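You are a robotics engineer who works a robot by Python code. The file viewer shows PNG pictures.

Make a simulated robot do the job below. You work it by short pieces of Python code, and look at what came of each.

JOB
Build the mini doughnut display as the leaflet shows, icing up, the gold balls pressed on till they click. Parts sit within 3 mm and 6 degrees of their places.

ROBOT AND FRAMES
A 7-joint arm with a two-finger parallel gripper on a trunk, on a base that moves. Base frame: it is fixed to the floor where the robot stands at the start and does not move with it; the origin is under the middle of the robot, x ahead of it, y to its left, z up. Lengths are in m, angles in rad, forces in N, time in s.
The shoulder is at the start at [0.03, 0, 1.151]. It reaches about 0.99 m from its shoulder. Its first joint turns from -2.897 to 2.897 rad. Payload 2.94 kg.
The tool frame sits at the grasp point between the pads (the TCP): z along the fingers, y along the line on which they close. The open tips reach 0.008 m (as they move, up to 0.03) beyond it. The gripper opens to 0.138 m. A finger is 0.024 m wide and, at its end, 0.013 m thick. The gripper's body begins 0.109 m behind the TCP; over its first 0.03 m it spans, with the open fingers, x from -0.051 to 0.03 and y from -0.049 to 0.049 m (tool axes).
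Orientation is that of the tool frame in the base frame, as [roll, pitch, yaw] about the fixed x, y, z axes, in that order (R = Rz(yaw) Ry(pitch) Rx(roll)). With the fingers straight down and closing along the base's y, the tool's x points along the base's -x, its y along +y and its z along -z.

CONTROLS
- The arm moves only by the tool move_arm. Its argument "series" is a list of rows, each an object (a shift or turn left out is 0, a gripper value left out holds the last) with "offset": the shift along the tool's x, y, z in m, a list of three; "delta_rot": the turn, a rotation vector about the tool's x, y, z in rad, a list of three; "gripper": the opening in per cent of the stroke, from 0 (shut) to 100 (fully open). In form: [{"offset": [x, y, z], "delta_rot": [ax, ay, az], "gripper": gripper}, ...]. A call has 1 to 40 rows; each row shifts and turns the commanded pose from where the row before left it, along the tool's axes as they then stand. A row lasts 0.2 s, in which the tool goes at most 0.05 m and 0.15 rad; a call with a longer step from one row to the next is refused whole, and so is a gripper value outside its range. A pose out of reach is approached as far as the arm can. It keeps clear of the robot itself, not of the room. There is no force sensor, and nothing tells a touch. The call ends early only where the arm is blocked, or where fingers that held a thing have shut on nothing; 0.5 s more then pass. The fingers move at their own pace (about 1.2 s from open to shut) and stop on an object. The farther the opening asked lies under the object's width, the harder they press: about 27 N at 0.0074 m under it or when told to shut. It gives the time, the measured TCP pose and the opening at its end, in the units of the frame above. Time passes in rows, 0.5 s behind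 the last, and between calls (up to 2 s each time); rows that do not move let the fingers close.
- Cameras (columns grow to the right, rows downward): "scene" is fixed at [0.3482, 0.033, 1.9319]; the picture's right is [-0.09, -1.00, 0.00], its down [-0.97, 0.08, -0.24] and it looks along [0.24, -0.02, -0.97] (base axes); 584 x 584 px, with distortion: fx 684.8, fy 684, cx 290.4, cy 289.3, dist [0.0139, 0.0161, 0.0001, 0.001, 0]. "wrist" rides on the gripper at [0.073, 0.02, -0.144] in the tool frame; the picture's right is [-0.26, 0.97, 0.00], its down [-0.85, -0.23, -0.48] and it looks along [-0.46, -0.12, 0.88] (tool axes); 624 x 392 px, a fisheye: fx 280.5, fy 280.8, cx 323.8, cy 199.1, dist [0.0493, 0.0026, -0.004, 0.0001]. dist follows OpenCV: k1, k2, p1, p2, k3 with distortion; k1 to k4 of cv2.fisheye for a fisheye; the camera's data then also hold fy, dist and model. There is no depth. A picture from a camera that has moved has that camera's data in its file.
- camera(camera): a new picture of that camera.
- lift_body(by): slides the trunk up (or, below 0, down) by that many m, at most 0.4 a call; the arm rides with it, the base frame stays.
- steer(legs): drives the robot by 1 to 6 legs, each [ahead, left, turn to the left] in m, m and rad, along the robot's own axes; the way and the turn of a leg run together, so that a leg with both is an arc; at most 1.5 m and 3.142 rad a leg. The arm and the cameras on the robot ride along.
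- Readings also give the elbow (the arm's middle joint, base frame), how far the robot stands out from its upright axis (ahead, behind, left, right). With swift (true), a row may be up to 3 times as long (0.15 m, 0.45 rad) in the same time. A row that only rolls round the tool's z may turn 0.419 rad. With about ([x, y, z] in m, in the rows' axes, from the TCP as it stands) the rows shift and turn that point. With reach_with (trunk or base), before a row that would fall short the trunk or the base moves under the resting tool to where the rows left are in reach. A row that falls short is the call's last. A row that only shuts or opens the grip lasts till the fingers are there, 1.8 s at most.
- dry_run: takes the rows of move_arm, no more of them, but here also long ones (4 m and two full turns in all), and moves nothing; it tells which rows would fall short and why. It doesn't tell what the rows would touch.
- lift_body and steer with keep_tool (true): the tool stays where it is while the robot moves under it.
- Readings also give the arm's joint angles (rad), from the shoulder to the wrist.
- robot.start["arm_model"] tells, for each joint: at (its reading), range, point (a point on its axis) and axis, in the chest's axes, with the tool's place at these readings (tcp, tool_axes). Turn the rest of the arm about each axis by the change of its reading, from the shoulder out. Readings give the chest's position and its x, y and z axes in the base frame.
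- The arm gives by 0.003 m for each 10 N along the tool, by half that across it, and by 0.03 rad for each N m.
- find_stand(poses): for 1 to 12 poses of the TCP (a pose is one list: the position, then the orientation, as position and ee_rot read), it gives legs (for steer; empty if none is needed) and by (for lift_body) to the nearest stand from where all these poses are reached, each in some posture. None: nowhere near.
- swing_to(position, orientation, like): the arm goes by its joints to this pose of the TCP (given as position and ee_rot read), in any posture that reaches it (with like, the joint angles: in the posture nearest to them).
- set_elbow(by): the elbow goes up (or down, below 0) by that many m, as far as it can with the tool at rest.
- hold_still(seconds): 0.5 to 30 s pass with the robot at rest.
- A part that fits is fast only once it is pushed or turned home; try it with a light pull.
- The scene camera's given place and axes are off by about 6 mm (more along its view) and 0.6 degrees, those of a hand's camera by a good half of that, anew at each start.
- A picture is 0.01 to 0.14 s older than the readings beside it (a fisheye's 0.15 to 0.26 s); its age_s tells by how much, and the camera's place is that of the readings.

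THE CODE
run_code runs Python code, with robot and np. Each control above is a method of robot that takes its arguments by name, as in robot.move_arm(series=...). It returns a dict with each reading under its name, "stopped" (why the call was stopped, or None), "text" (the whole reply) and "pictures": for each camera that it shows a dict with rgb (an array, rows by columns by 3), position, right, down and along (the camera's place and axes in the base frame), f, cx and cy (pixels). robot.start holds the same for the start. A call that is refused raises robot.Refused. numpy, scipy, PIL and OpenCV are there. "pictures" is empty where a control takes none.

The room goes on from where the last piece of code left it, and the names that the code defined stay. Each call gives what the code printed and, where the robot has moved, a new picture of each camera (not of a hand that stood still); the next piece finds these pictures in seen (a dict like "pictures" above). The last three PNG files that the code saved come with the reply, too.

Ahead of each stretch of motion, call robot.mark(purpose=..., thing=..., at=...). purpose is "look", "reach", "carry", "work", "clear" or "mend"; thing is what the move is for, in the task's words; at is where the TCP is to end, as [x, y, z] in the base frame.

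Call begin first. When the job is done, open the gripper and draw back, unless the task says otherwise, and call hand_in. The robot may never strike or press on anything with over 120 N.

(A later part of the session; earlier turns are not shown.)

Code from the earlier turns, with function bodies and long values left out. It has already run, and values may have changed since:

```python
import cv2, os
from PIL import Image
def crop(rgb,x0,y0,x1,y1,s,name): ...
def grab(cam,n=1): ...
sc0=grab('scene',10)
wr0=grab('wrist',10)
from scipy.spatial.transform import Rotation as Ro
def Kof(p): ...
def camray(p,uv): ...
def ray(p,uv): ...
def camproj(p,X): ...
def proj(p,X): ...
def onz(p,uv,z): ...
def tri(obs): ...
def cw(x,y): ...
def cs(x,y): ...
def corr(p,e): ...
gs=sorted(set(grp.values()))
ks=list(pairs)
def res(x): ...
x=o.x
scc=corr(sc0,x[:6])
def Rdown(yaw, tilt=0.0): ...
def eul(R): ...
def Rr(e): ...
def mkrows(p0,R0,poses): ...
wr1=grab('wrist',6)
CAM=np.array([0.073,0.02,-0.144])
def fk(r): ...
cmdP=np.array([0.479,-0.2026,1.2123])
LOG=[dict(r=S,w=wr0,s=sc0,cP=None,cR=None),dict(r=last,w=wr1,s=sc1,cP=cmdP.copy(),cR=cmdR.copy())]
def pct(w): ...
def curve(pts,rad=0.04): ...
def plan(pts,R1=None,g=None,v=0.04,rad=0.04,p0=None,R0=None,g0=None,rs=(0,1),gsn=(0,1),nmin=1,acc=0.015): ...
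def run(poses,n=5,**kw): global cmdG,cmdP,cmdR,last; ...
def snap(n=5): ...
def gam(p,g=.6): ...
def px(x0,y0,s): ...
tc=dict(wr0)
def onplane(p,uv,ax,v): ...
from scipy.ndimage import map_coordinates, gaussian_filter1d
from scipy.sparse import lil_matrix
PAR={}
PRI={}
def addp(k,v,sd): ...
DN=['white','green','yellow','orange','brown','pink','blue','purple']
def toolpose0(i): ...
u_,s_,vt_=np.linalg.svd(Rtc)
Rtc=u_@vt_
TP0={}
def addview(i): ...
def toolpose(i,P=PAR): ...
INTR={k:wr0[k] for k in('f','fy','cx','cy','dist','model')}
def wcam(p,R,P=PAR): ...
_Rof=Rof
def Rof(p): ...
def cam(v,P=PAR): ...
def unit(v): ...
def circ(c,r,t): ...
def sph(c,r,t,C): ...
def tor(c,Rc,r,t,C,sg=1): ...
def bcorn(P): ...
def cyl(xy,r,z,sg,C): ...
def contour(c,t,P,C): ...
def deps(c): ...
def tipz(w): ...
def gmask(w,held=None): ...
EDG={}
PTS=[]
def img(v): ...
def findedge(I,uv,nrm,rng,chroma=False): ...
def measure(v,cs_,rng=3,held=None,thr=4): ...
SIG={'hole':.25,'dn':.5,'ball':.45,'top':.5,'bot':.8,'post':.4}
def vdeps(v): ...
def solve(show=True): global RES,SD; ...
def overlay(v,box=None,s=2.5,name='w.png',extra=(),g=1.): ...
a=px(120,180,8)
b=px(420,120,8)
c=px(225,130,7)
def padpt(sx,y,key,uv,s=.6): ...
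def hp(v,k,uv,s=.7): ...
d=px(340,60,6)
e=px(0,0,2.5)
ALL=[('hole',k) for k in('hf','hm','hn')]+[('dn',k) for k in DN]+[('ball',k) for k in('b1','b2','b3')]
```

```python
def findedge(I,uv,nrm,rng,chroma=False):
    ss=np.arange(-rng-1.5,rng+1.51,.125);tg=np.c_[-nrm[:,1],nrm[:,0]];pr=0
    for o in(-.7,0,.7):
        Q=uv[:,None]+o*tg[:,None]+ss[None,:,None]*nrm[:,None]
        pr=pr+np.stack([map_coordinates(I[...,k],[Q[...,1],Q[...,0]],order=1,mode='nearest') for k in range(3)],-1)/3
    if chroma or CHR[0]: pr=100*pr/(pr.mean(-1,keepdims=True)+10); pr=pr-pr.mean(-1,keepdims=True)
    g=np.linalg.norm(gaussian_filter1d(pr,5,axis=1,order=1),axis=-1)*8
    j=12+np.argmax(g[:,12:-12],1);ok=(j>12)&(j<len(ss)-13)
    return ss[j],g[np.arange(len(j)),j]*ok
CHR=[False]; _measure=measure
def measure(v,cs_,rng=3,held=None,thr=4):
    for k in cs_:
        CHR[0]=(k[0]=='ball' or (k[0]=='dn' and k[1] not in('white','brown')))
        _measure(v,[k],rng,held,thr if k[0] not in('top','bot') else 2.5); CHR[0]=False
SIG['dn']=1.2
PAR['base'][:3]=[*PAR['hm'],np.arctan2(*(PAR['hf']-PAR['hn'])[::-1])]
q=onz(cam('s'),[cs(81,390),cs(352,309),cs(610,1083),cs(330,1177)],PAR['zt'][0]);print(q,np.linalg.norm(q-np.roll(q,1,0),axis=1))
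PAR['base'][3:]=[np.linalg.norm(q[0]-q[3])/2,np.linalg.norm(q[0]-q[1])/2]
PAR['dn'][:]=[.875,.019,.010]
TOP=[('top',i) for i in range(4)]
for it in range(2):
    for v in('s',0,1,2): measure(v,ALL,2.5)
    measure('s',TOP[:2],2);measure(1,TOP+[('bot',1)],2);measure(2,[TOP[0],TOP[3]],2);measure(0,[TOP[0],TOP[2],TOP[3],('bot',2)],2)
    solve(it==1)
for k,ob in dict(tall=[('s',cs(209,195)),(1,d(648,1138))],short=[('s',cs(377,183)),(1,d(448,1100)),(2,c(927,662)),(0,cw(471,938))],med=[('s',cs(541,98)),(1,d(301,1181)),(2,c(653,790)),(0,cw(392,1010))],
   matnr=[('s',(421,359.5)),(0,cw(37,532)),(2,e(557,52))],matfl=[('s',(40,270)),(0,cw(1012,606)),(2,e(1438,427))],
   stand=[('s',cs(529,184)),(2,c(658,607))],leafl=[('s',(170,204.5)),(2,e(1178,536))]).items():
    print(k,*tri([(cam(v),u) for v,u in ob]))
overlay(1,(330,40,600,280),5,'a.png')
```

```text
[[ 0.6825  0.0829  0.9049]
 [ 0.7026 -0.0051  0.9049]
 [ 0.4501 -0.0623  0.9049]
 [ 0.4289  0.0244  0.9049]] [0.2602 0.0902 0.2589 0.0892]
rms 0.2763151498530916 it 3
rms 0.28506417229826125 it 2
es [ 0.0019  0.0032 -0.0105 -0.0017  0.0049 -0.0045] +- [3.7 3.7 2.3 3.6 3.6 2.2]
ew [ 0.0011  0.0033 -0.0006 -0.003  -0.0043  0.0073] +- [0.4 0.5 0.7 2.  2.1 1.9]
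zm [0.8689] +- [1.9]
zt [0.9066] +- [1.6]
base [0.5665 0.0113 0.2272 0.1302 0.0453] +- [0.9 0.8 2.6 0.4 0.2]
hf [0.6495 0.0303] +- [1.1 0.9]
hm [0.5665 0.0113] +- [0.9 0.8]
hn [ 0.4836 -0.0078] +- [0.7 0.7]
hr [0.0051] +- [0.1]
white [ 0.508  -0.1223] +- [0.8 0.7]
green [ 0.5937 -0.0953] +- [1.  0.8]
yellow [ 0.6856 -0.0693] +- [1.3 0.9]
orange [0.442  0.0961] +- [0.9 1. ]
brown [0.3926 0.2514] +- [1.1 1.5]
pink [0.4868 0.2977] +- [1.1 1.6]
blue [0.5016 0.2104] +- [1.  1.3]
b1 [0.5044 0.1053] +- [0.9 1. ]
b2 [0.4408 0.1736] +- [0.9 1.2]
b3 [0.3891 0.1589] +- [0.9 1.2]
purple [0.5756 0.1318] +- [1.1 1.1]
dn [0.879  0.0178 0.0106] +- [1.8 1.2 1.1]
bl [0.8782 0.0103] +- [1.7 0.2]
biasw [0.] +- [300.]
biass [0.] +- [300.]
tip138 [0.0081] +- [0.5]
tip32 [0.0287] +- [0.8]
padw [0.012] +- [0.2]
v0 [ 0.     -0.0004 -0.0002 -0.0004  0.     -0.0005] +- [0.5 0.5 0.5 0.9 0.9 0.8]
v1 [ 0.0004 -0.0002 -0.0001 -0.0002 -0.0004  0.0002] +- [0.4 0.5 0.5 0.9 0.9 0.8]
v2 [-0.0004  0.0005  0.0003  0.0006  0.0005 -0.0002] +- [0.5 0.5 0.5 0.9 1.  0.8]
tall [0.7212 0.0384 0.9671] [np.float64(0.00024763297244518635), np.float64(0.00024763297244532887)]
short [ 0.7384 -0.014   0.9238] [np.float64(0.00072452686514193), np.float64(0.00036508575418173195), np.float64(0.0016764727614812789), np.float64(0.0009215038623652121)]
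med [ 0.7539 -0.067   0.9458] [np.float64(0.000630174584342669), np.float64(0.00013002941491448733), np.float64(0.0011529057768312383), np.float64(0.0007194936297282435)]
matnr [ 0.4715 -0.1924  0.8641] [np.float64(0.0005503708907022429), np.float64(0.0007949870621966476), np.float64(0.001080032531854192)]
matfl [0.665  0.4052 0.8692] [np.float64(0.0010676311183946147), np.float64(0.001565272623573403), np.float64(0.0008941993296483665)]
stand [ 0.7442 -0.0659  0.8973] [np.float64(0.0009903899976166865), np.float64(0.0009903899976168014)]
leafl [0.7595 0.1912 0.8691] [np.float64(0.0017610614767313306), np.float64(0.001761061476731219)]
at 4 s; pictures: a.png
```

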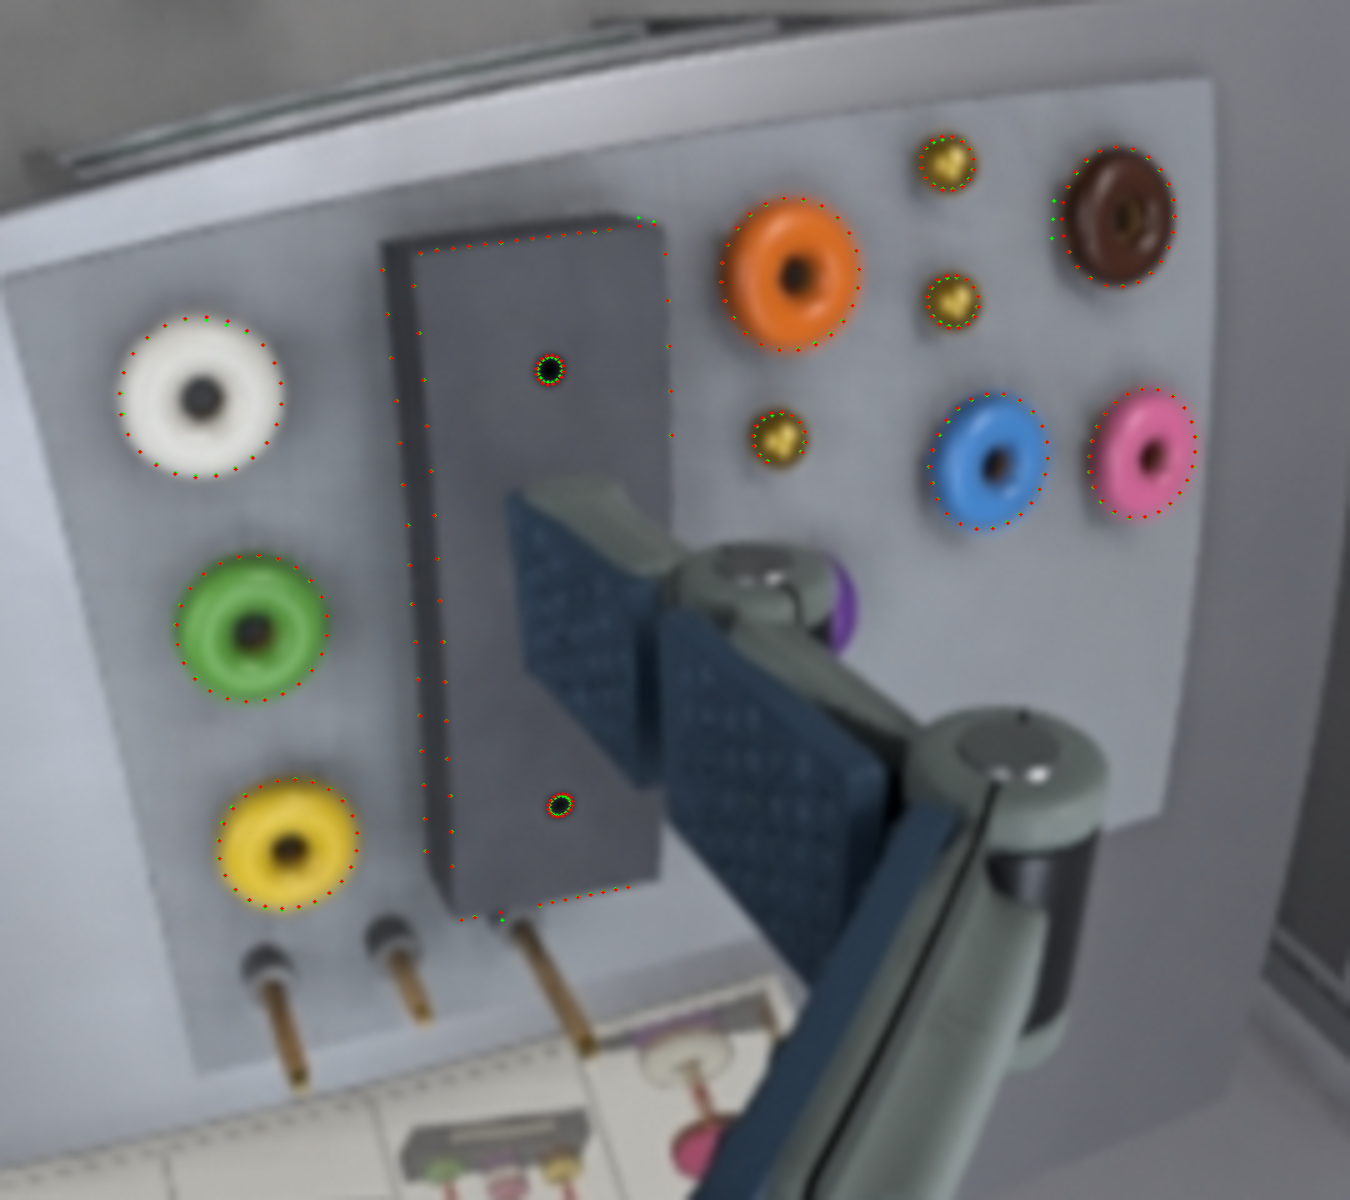

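```python
robot.mark(purpose='reach',thing='tall post',at=[0.7205,0.0385,1.015])
r=run(plan([[0.7205,0.0385,1.04],[0.7205,0.0385,1.015]]))
addview(3); overlay(3,g=.7,extra=[contour(('hole','hf'),np.linspace(0,6.3,12),PAR,None),[[0.7212,0.0384,0.9671],[0.7384,-0.014,0.9238],[0.7539,-0.067,0.9458]]])
crop(gam(LOG[3]['w']),265,110,385,250,8,'a.png')
```

```text
# 3 t 5.7 cmd [0.7205 0.0385 1.015 ] w 0.0316 q [-0.07, 0.819, -0.22, 1.112, 0.169, 1.23, -0.12] chest [0.0894, -0.1273, 1.1522]
  mm: read [ 1.7 -0.3  0.1] cam [0.7695 0.4686 0.6844] fk [ 1.5801 -0.0879  0.6934]
  mrad: read [-1.1254  1.7563  3.5932] cam [-0.0077  2.8566  2.8727]
at 6 s; pictures: scene, wrist, w.png, a.png
```

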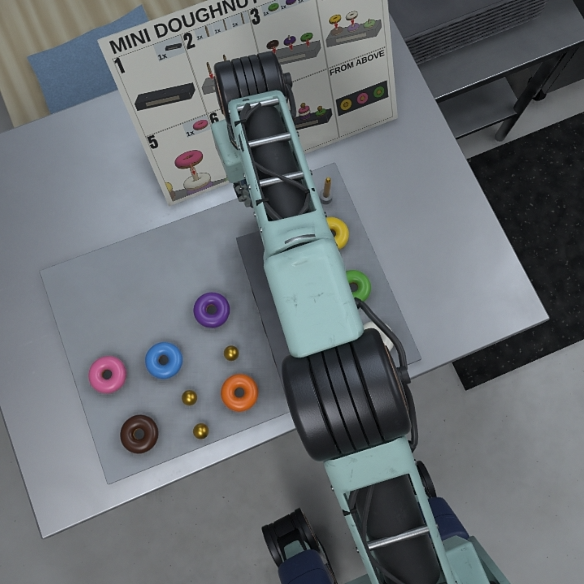

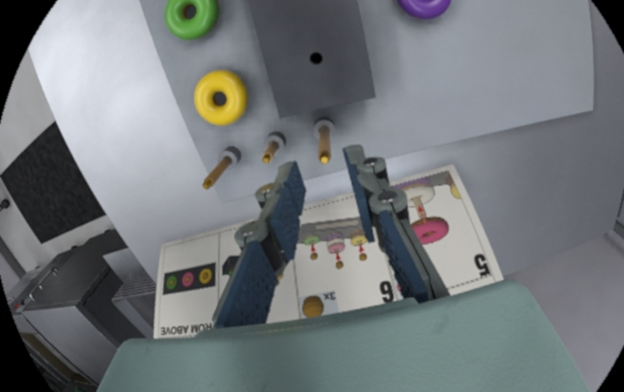

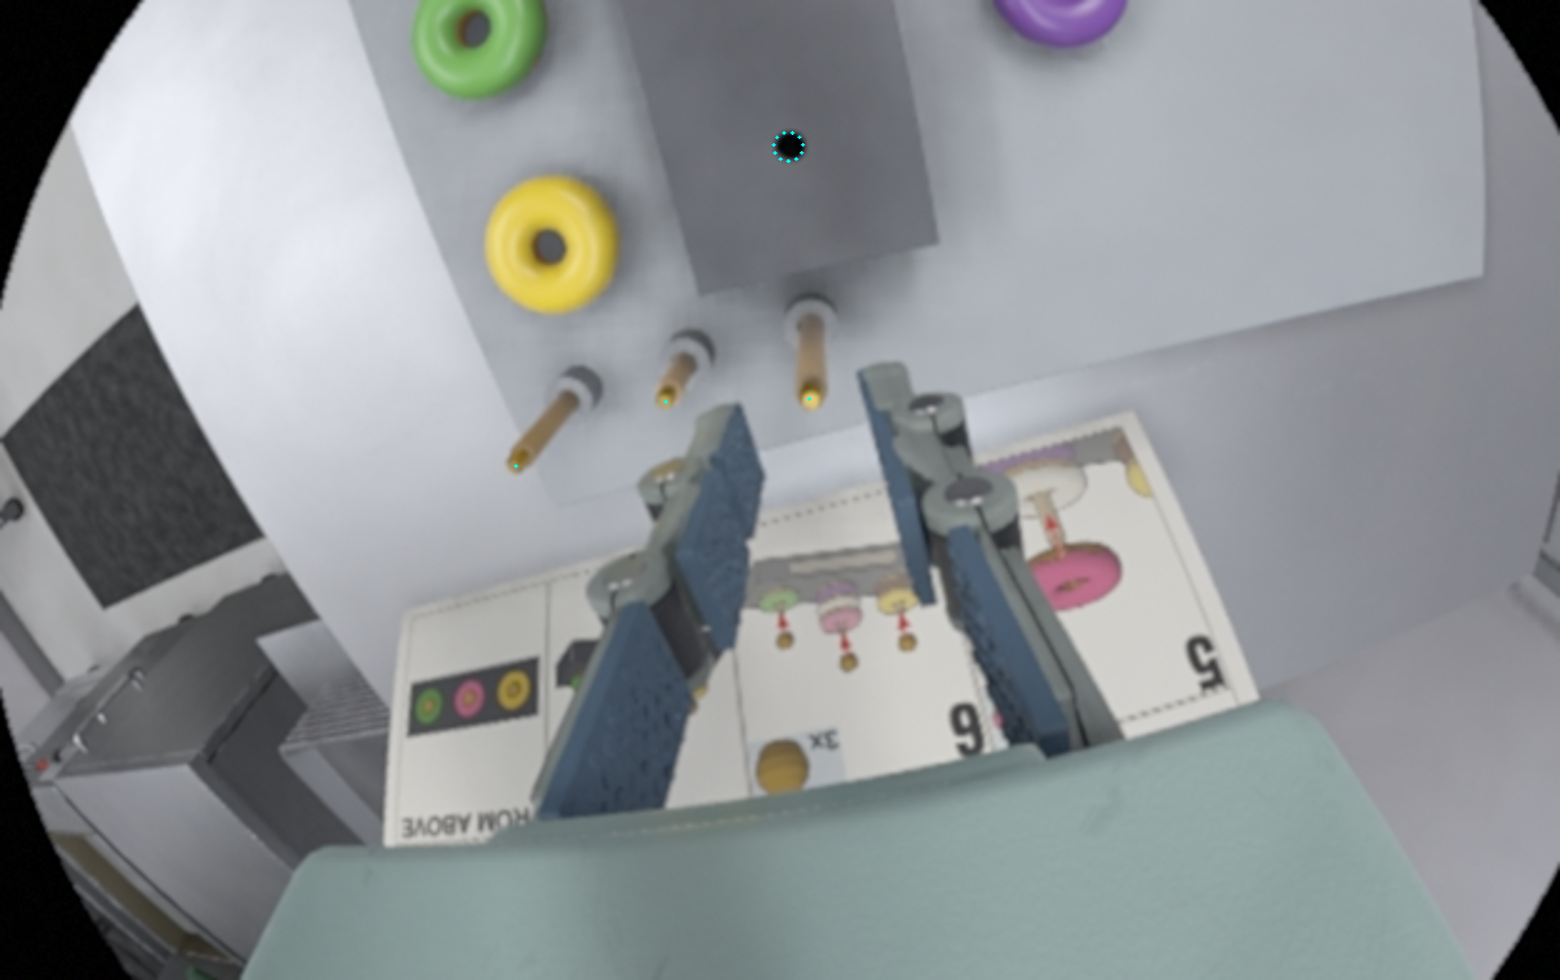

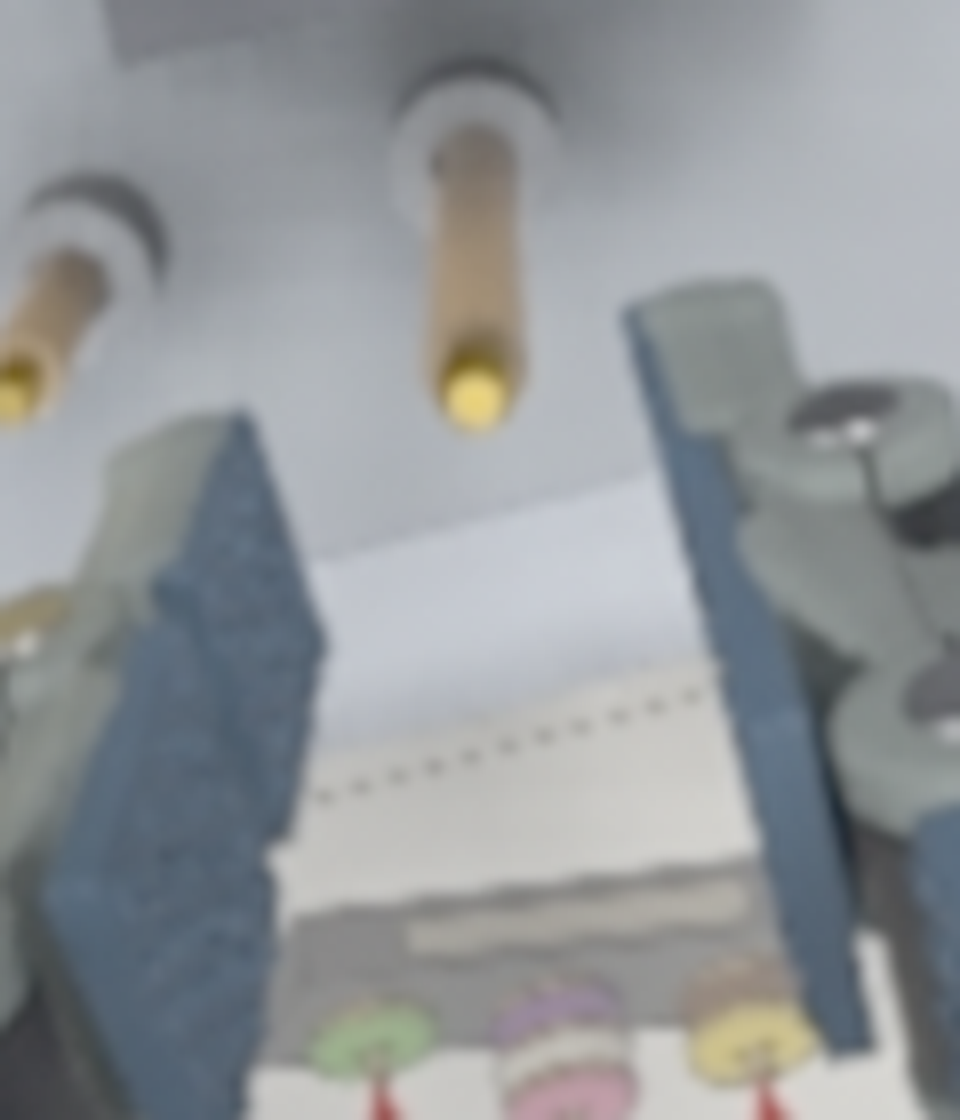

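```python
def paxis(q,z): z=np.atleast_1d(z); return np.c_[q[0]+q[2]*(z-.9),q[1]+q[3]*(z-.9),z]
def cyl(q,r,z,sg,C):
    A=paxis(q,z);ax=unit(np.array([q[2],q[3],1.]));d=C-A[0];d=d-ax*(d@ax);D=np.linalg.norm(d);d/=D;s=r/D
    return A+r*(d*s+sg*np.cross(ax,d)*np.sqrt(1-s*s))
addp('pr',.0048,.001)
for k,v in dict(tall=[.7212,.0384,.9671],short=[.7384,-.014,.9238],med=[.7539,-.067,.9458]).items():
    addp(k,[v[0],v[1],0,0],[.02,.02,.02,.02]); addp(k+'z',v[2],.02)
def pin(v,k,uv,s=.5): PTS.append((v,lambda P:paxis(P[k],P[k+'z'])[0],np.array(uv),s,[k,k+'z']))
def pe(k,z0,z1): return [('post',k,1,z0,z1),('post',k,-1,z0,z1)]
crop(gam(LOG[3]['w'],.8),190,105,345,205,9,'a.png')
crop(gam(sc0,.8),245,165,345,235,14,'base.png')
measure(3,ALL+TOP,2.5)
PE=pe('tall',.90,.95)+pe('med',.895,.93)+pe('short',.892,.91)
for v in('s',1,3): measure(v,PE,2)
measure(2,pe('med',.895,.93),2);measure(0,pe('med',.895,.93)+pe('short',.892,.91),2)
solve(['ew','zt','zm','hf','hm','hr','pr','tall','med','short','v3'])
```

```text
rms 0.3701123003379379 it 10
ew [ 0.0012  0.0034 -0.0006 -0.0025 -0.0044  0.0062] +- [0.3 0.4 0.6 1.8 1.5 1.6]
zt [0.9059] +- [1.1]
zm [0.8681] +- [1.5]
hf [0.6493 0.0306] +- [0.6 0.5]
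hm [0.5664 0.0115] +- [0.6 0.5]
hr [0.0051] +- [0.1]
pr [0.004] +- [0.]
tall [ 0.7203  0.0384 -0.0058  0.0022] +- [ 0.9  0.6 17.2  5.4]
med [ 0.7531 -0.0671 -0.0021  0.0041] +- [ 0.8  0.6 11.7  8. ]
short [ 0.7368 -0.0142  0.0082  0.0051] +- [ 0.8  0.5 17.2 12.9]
v3 [ 0.0002 -0.0002  0.0003 -0.0001  0.0001  0.    ] +- [0.5 0.5 0.5 1.  1.  0.9]
at 6 s; pictures: a.png, base.png
```

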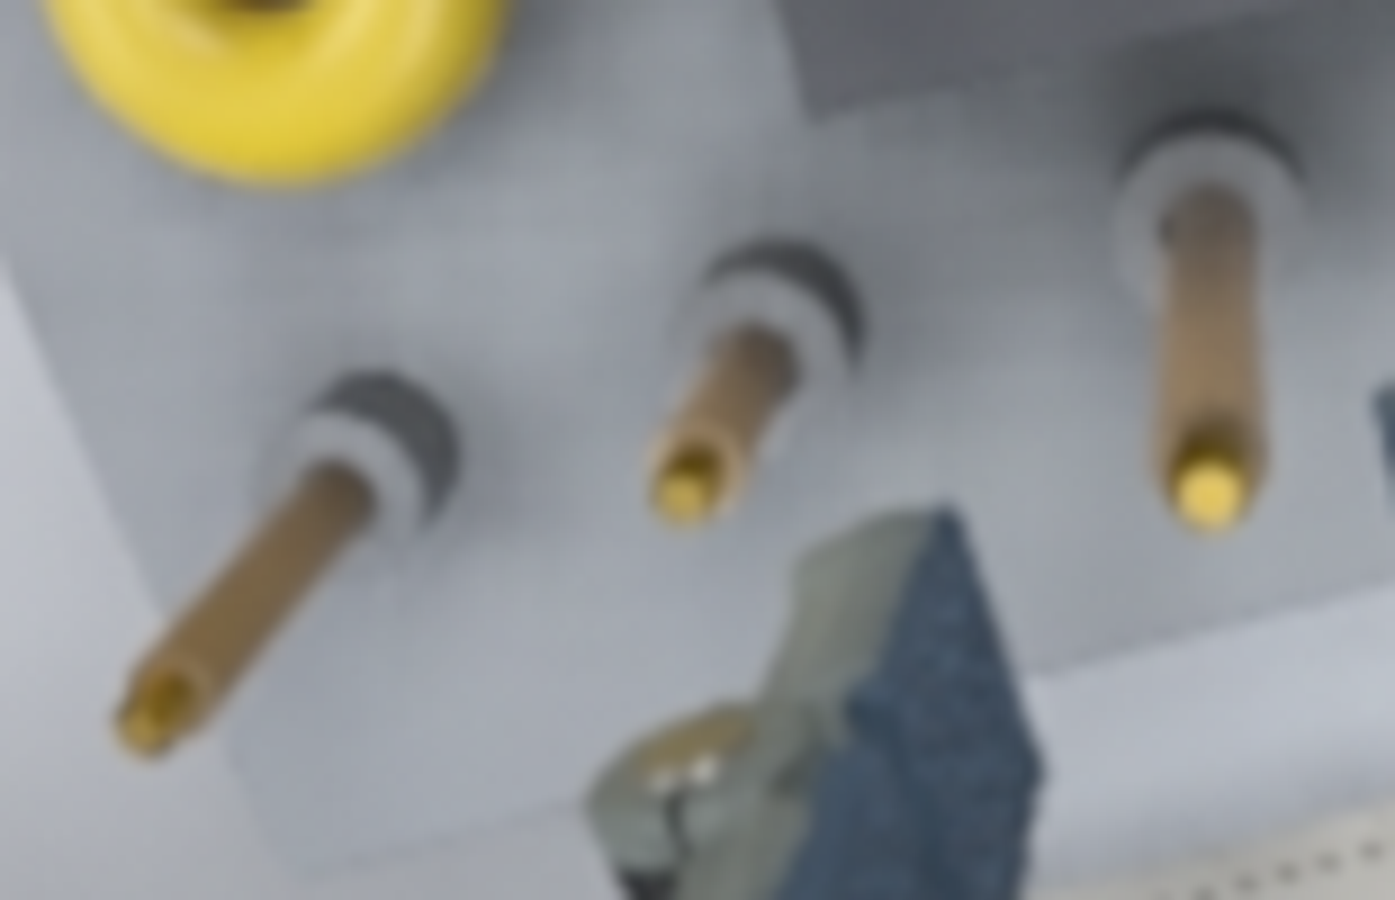

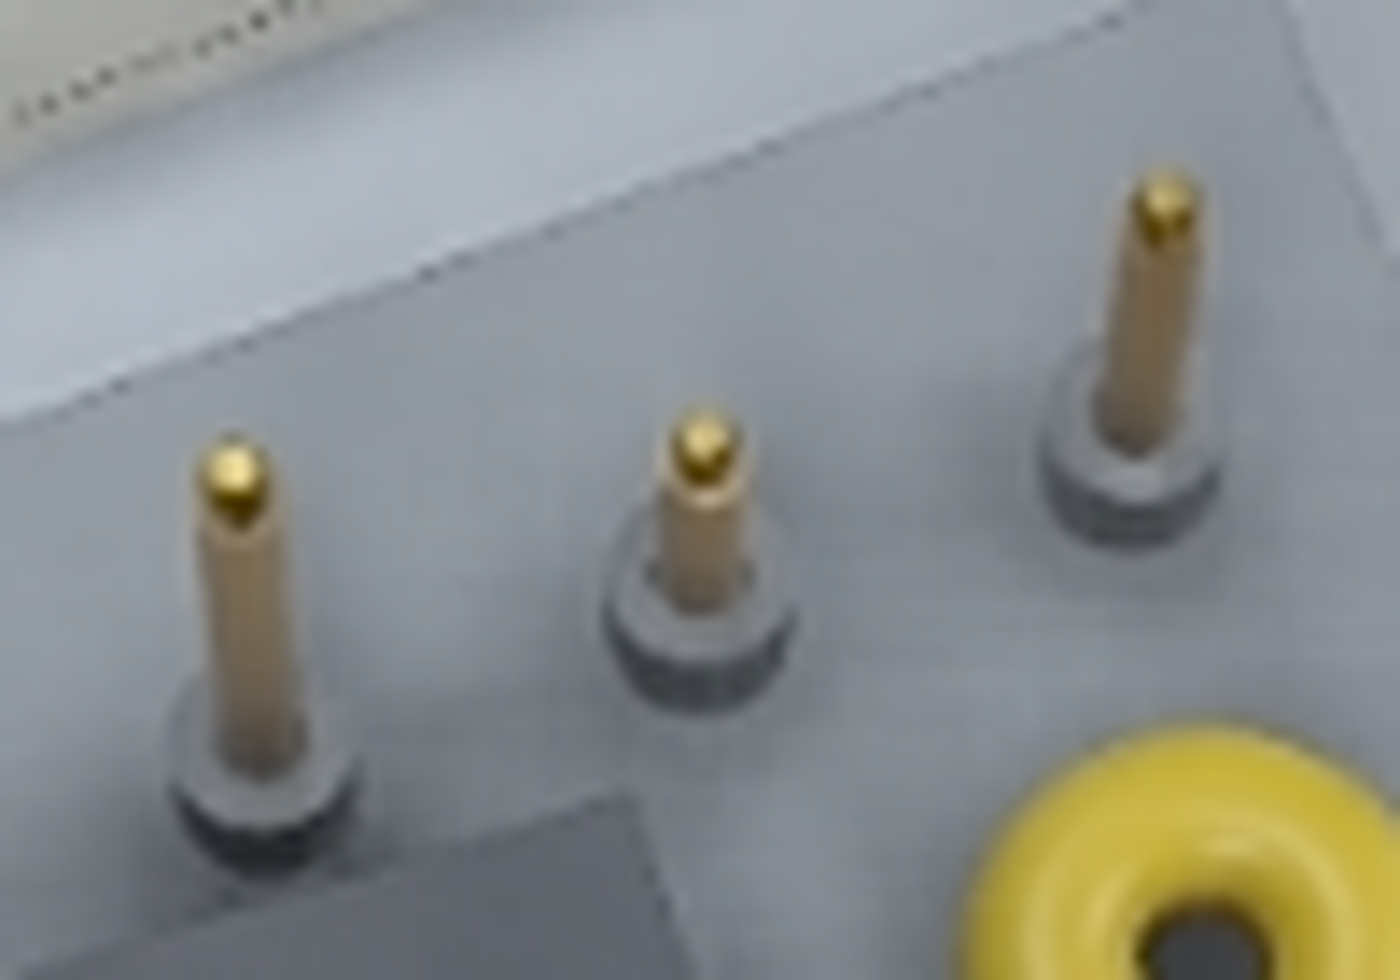

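```python
f3=px(190,105,9);fs=px(245,165,14)
for k,u3,us in(('tall',f3(1211,497),fs(233,468)),('short',f3(683,494),fs(705,437)),('med',f3(143,728),fs(1165,197))):
    pin(3,k,u3,.3);pin('s',k,us,.3)
solve(['ew','zt','zm','hf','hm','hr','pr','tall','med','short','tallz','medz','shortz'])
def zon(v,uv,q):
    c=cam(v);zz=np.linspace(.85,1.1,2501);e=np.linalg.norm(proj(c,paxis(q,zz))-uv,axis=1);return round(zz[e.argmin()],4),round(e.min(),2)
print('shoulder',zon(3,f3(168,700),PAR['med']),zon(3,f3(697,468),PAR['short']),zon('s',fs(704,462),PAR['short']))
print('stand top',zon(3,f3(338,494),PAR['med']),zon(3,f3(757,359),PAR['short']),zon(3,f3(1211,229),PAR['tall']),zon('s',fs(699,577),PAR['short']),zon('s',fs(1135,417),PAR['med']))
p,R=toolpose(3);print(p-cmdP, R.T@(paxis(PAR['tall'],.94)[0]-p))
tt=np.linspace(0,6.283,25)
overlay(3,(190,105,345,205),9,'a.png',extra=[circ(paxis(PAR[k],z)[0],.0105,tt) for k in('tall','med','short') for z in(.868,.884)])
```

```text
rms 0.36989910078877286 it 5
ew [ 0.0012  0.0034 -0.0006 -0.0024 -0.0044  0.0062] +- [0.3 0.4 0.6 1.8 1.5 1.6]
zt [0.9058] +- [1.1]
zm [0.868] +- [1.5]
hf [0.6493 0.0306] +- [0.6 0.5]
hm [0.5664 0.0115] +- [0.6 0.5]
hr [0.0051] +- [0.1]
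pr [0.004] +- [0.]
tall [ 0.7203  0.0384 -0.0048  0.0046] +- [ 0.9  0.6 17.   3.9]
med [ 0.7531 -0.0671 -0.0044  0.007 ] +- [0.8 0.6 9.8 7.3]
short [ 0.7368 -0.0142  0.0072  0.0029] +- [ 0.8  0.5 15.6  9.6]
tallz [0.9725] +- [2.9]
medz [0.9479] +- [1.3]
shortz [0.9265] +- [1.6]
shoulder (np.float64(0.9411), np.float64(0.1)) (np.float64(0.9188), np.float64(0.03)) (np.float64(0.9195), np.float64(0.01))
stand top (np.float64(0.882), np.float64(0.26)) (np.float64(0.8818), np.float64(0.17)) (np.float64(0.8852), np.float64(0.27)) (np.float64(0.8832), np.float64(0.19)) (np.float64(0.8812), np.float64(0.23))
[ 0.0015 -0.0001  0.0008] [0.0016 0.0007 0.0758]
at 6 s; pictures: a.png
```

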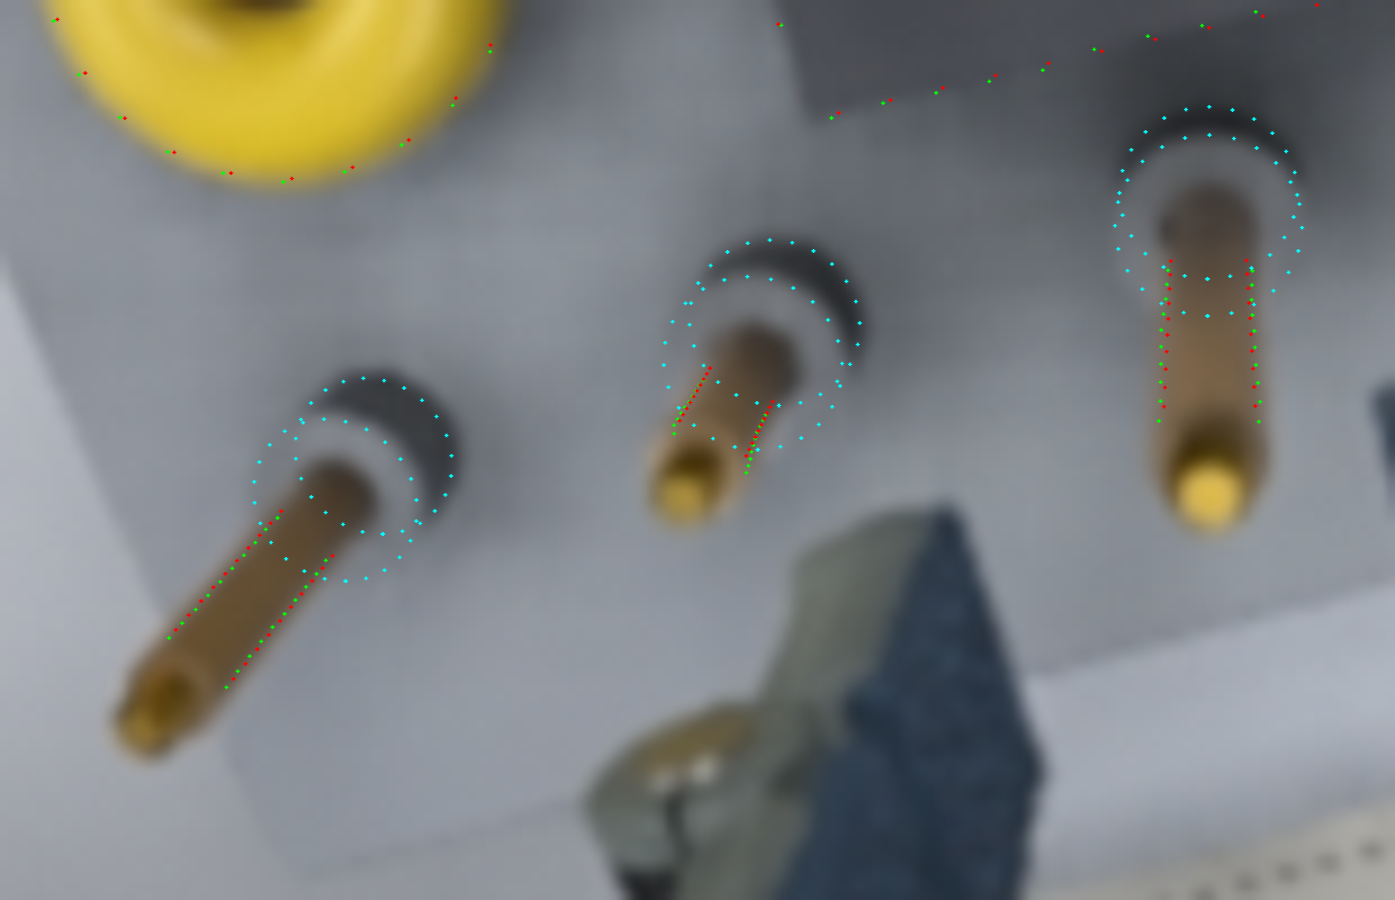

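```python
robot.mark(purpose='reach',thing='tall post',at=[0.719,0.0387,0.9665])
ps=plan([[0.7190,0.0387,0.9665]],v=0.025,acc=0.012)
ps+=[(ps[-1][0],ps[-1][1],0)]
r=run(ps)
addview(4); measure(4,ALL+TOP+pe('med',.895,.93),2.5); solve(['ew','zt','hf','hm','v4'])
print(toolpose(4)[0]-cmdP)
overlay(4,(240,40,400,260),6,'a.png',g=.7,extra=[circ(paxis(PAR[k],z)[0],.0105,tt) for k in('tall','med','short') for z in(.868,.884)]+[paxis(PAR['tall'],[.963,.9705])])
```

```text
# 4 t 7.6 cmd [0.719  0.0387 0.9665] w 0.0101 q [-0.07, 0.859, -0.209, 1.183, 0.176, 1.119, -0.127] chest [0.0895, -0.1272, 1.1522]
  mm: read [ 0.3  0.  -0.1] cam [-0.0259 -0.426  -0.2048] fk [-0.0156  0.0073  0.2745]
  mrad: read [-0.5693 -0.1648  3.5927] cam [2.0064 1.4197 4.3948]
rms 0.37289883090682646 it 4
ew [ 0.0011  0.0034 -0.0006 -0.0026 -0.004   0.0064] +- [0.3 0.4 0.6 1.7 1.4 1.6]
zt [0.9062] +- [1.]
hf [0.6493 0.0306] +- [0.5 0.4]
hm [0.5663 0.0115] +- [0.5 0.4]
v4 [ 0.0001  0.     -0.0003  0.0002 -0.0001 -0.    ] +- [0.4 0.4 0.5 1.  1.  0.8]
[ 0.0003 -0.0003 -0.0005]
at 8 s; pictures: scene, wrist, a.png
```

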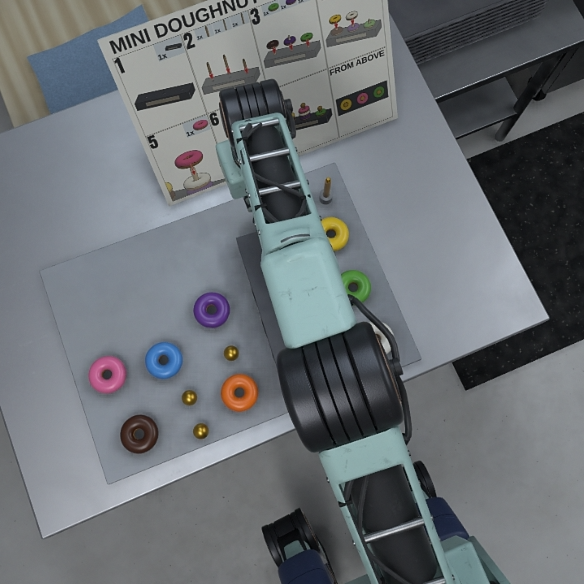

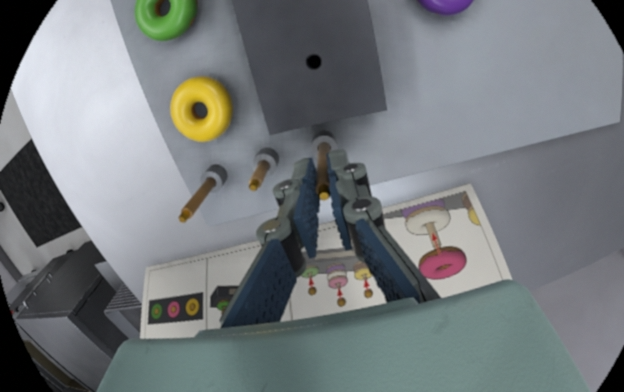

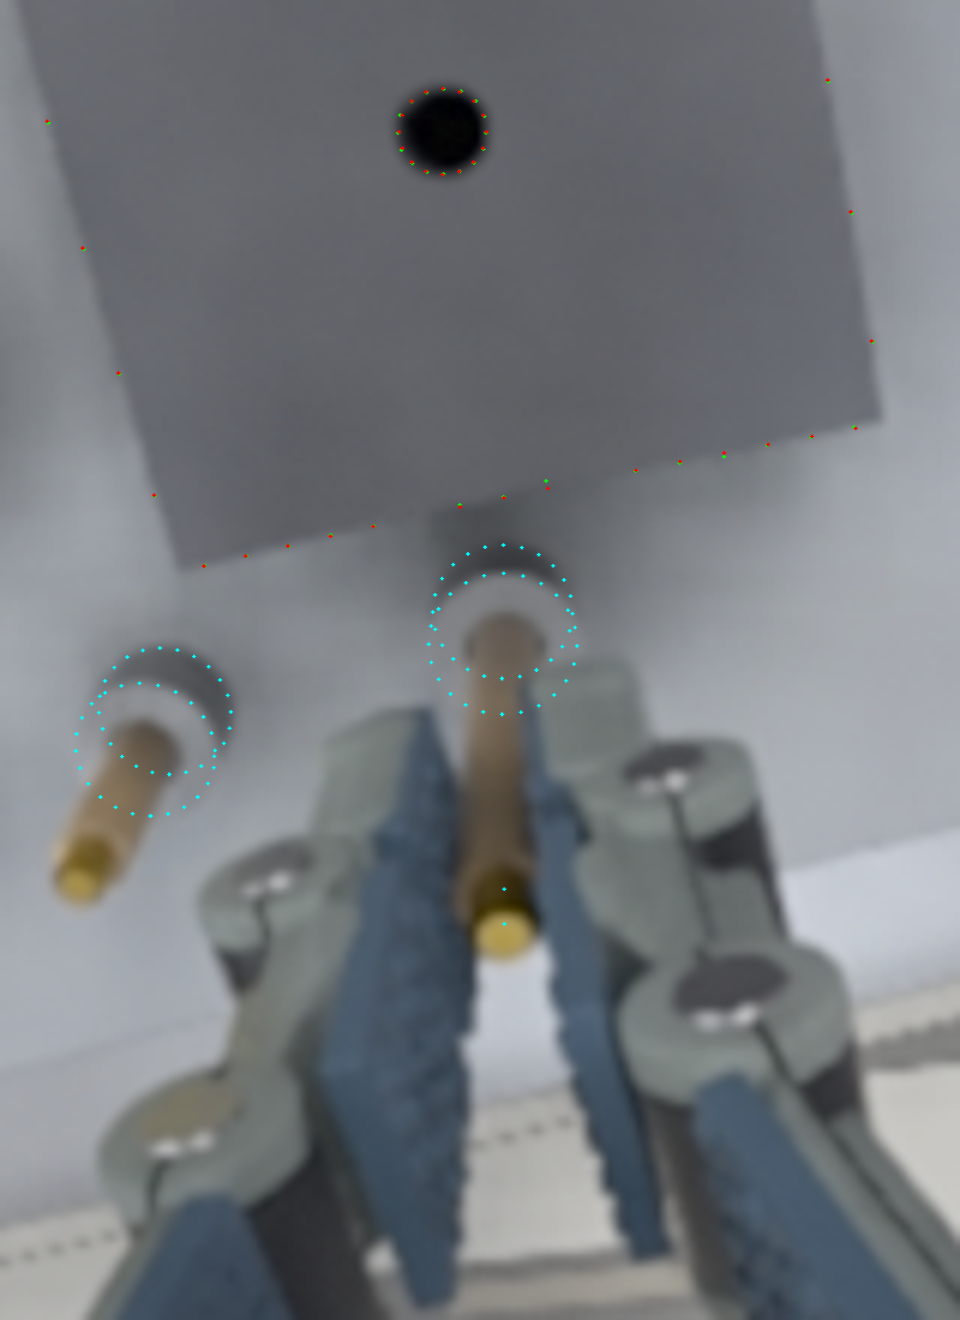

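```python
p4,R4=toolpose(4); bot=R4.T@(paxis(PAR['tall'],.868)[0]-p4); print('bottom in tool',bot)
hx,hy=PAR['hm']-(R4@bot)[:2]
robot.mark(purpose='carry',thing='tall post',at=[hx,hy,1.009])
ps=plan([[cmdP[0],cmdP[1],1.035],[hx,hy,1.035],[hx,hy,1.009]],v=0.03,acc=0.009,rad=0.018)
print(np.array([p[0] for p in ps]))
r=run(ps)
addview(5); 
HELD=[[a,b,z] for a in(-.006,.006) for b in(-.006,.006) for z in(0,.1)]
measure(5,ALL+TOP,2.5,held=HELD); solve(['ew','zt','hf','hm','hn','v5'])
p5,R5=toolpose(5);print(p5-cmdP, p5+R5@bot)
overlay(5,(290,100,360,210),11,'a.png',g=.7,extra=[circ(p5+R5@bot,.0048,tt),contour(('hole','hm'),tt,PAR,None)])
```

```text
bottom in tool [-0.001  -0.0006  0.098 ]
[[0.719  0.0387 0.9727]
 [0.719  0.0387 0.9877]
 [0.719  0.0387 1.0115]
 [0.7065 0.0365 1.0345]
 [0.6775 0.0314 1.035 ]
 [0.6485 0.0263 1.035 ]
 [0.6196 0.0212 1.035 ]
 [0.5906 0.0162 1.035 ]
 [0.5687 0.0123 1.0294]
 [0.5652 0.0117 1.0152]
 [0.5652 0.0117 1.009 ]]
# 5 t 10.2 cmd [0.5652 0.0117 1.009 ] w 0.0101 q [-0.188, 0.405, -0.255, 1.847, 0.127, 0.908, -0.108] chest [0.0896, -0.1272, 1.1524]
  mm: read [-0.4981 -0.8954 -0.9   ] cam [ 0.057  -0.6946 -1.4175] fk [-0.5328 -0.8235 -0.243 ]
  mrad: read [-0.5693 -0.1648  3.5927] cam [0.7268 1.565  3.2198]
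rms 0.37031048809726025 it 4
ew [ 0.0012  0.0035 -0.0006 -0.0023 -0.0045  0.0065] +- [0.3 0.4 0.6 1.6 1.3 1.5]
zt [0.9054] +- [0.9]
hf [0.6495 0.0305] +- [0.5 0.4]
hm [0.5665 0.0115] +- [0.4 0.4]
hn [ 0.4834 -0.0078] +- [0.4 0.4]
v5 [-0.0006  0.0003  0.0011  0.0006  0.0005  0.0001] +- [0.3 0.3 0.4 0.9 1.  0.7]
[-0.0008 -0.0006 -0.0001] [0.5654 0.0109 0.9109]
at 10 s; pictures: scene, wrist, a.png
```

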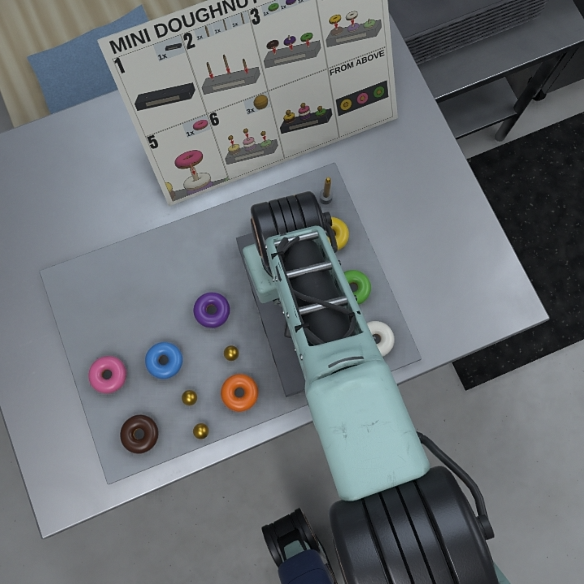

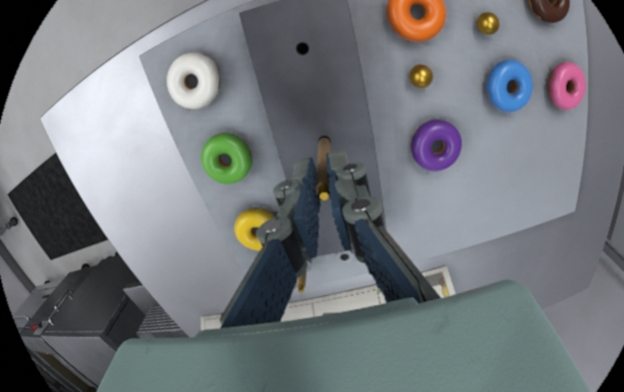

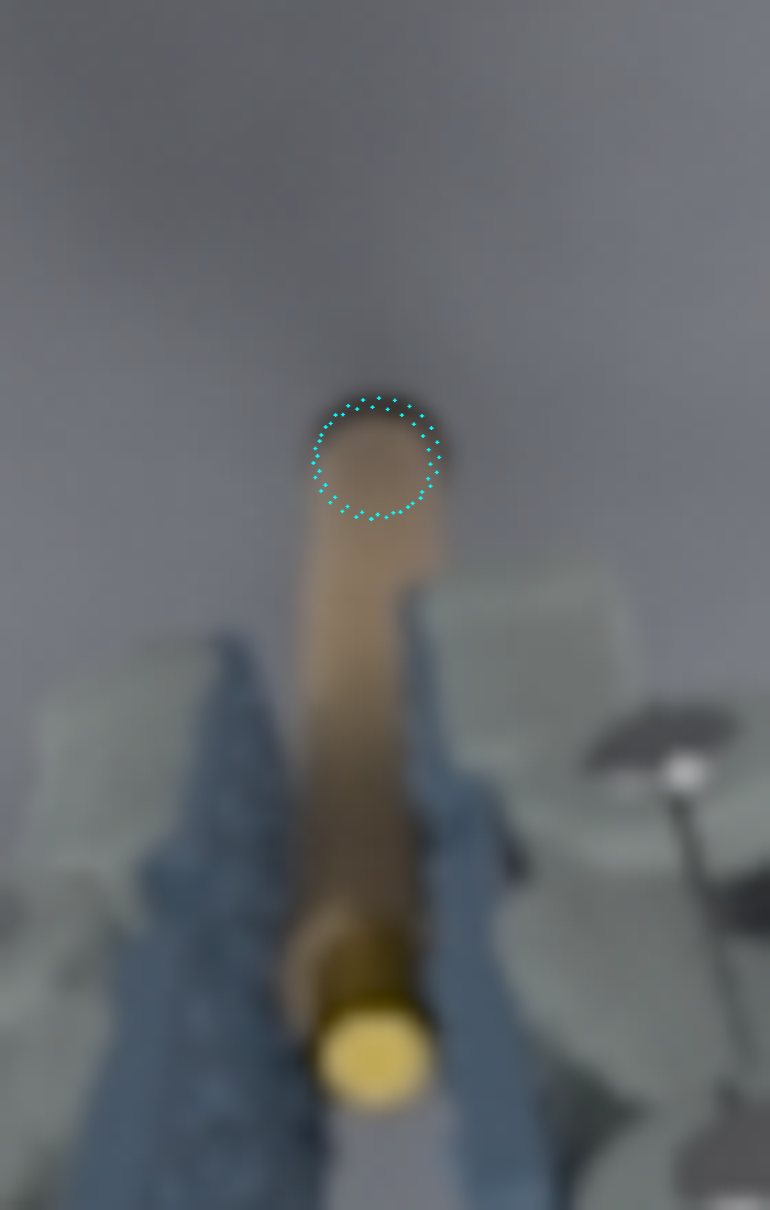

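```python
def rowedges(I,y,x0=308,x1=340):
    ch=I[y,x0:x1,0]-I[y,x0:x1,2];xs=np.arange(x0,x1);j=ch.argmax();bg=np.median(np.r_[ch[:4]]);h=(ch[j]+bg)/2
    l=j
    while ch[l]>h and l>0:l-=1
    r_=j
    while ch[r_]>h and r_<len(ch)-1:r_+=1
    a=xs[l]+(h-ch[l])/(ch[l+1]-ch[l]);b=xs[r_]-(h-ch[r_])/(ch[r_-1]-ch[r_]);return round(a,2),round(b,2),round((a+b)/2,2),round(ch[j]-bg)
for y in list(range(136,153))+[195,196,197]: print(y,*rowedges(img(4),y),'|',*rowedges(img(5),y))
print(proj(cam('t'),[[-.001,y,z] for y in(0,-.0006) for z in(.098,.08,.06,-.005)]))
print(np.round(img(5)[131:146,314:334].mean(-1)).astype(int))
print(np.round(img(5)[131:146,324]).astype(int).T)
print(proj(cam(5),np.r_[PAR['hm'],PAR['zt']]))
A=np.hstack([gam(LOG[i]['w'],.7)[125:210,300:350] for i in(4,5)]);Image.fromarray(A).resize((1200,1020),Image.BICUBIC).save('a.png')
```

```text
136 313.05 334.55 323.8 4 | 320.63 327.27 323.95 12
137 328.2 334.75 331.48 4 | 320.11 327.75 323.93 20
138 326.38 335.31 330.84 3 | 319.55 328.32 323.93 28
139 319.0 335.5 327.25 3 | 319.05 328.9 323.98 32
140 318.88 328.06 323.47 4 | 318.49 329.27 323.88 35
141 319.8 327.4 323.6 9 | 318.14 329.46 323.8 37
142 319.29 327.64 323.46 14 | 317.98 329.55 323.76 38
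143 318.77 328.16 323.46 19 | 317.95 329.52 323.73 39
144 318.29 328.64 323.46 23 | 317.93 329.46 323.7 40
145 317.81 329.1 323.46 25 | 317.92 329.5 323.71 43
146 317.38 329.38 323.38 25 | 317.93 329.51 323.72 44
147 317.21 329.46 323.33 26 | 317.88 329.55 323.72 45
148 317.11 329.55 323.33 27 | 317.81 329.56 323.69 47
149 317.15 329.48 323.32 29 | 317.77 329.54 323.66 49
150 317.14 329.31 323.23 31 | 317.67 329.48 323.57 50
151 317.12 328.79 322.95 33 | 317.54 329.14 323.34 51
152 317.17 327.12 322.14 34 | 317.43 327.96 322.69 51
195 318.78 328.13 323.45 127 | 318.77 328.16 323.47 138
196 318.9 328.05 323.48 127 | 318.82 328.15 323.49 139
197 319.13 327.82 323.47 122 | 319.04 328.02 323.53 138
[[323.9206 141.4539]
 [323.8772 147.6413]
 [323.8213 155.6387]
 [323.5519 194.456 ]
 [323.2797 141.6252]
 [323.1914 147.8233]
 [323.0778 155.8343]
 [322.5355 194.7077]]
[[72 71 70 69 68 66 66 65 65 64 64 65 67 68 69 71 72 74 75 76]
 [72 71 70 69 68 67 66 65 64 64 64 65 67 67 68 70 71 72 73 75]
 [72 72 70 70 68 67 66 65 64 63 64 64 65 66 68 69 71 71 73 74]
 [74 74 71 70 69 68 66 64 62 61 61 62 64 65 67 69 69 71 72 74]
 [75 74 72 72 70 68 64 58 54 51 50 51 54 59 64 68 69 70 71 72]
 [75 73 74 72 70 65 55 43 35 31 30 29 34 44 55 65 69 70 71 72]
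 [75 74 74 72 66 55 41 32 32 34 33 29 28 31 40 55 66 70 72 72]
 [75 75 74 70 60 46 40 44 49 52 52 50 48 42 37 44 61 70 72 72]
 [76 75 74 69 58 48 53 59 61 62 62 62 63 58 47 42 55 66 71 72]
 [76 76 74 68 61 59 64 66 65 64 63 65 67 66 58 48 50 63 70 72]
 [77 76 74 68 67 72 71 68 65 64 64 65 67 69 66 56 51 63 71 72]
 [78 77 75 70 73 79 75 69 67 66 66 66 67 70 71 64 57 65 71 73]
 [79 79 76 74 77 82 77 71 69 68 68 68 70 72 73 69 63 68 72 73]
 [79 79 78 77 81 84 79 74 72 70 71 71 72 74 75 73 68 70 74 74]
 [79 79 79 79 82 85 81 76 75 73 74 74 75 75 76 75 73 73 74 75]]
[[62 61 61 58 49 31 39 61 74 76 78 80 83 86 90]
 [63 63 62 60 49 29 33 51 62 63 64 66 68 71 74]
 [68 68 67 64 52 29 28 43 51 51 52 52 53 55 57]]
[[323.8948 141.0203]]
at 10 s; pictures: a.png
```

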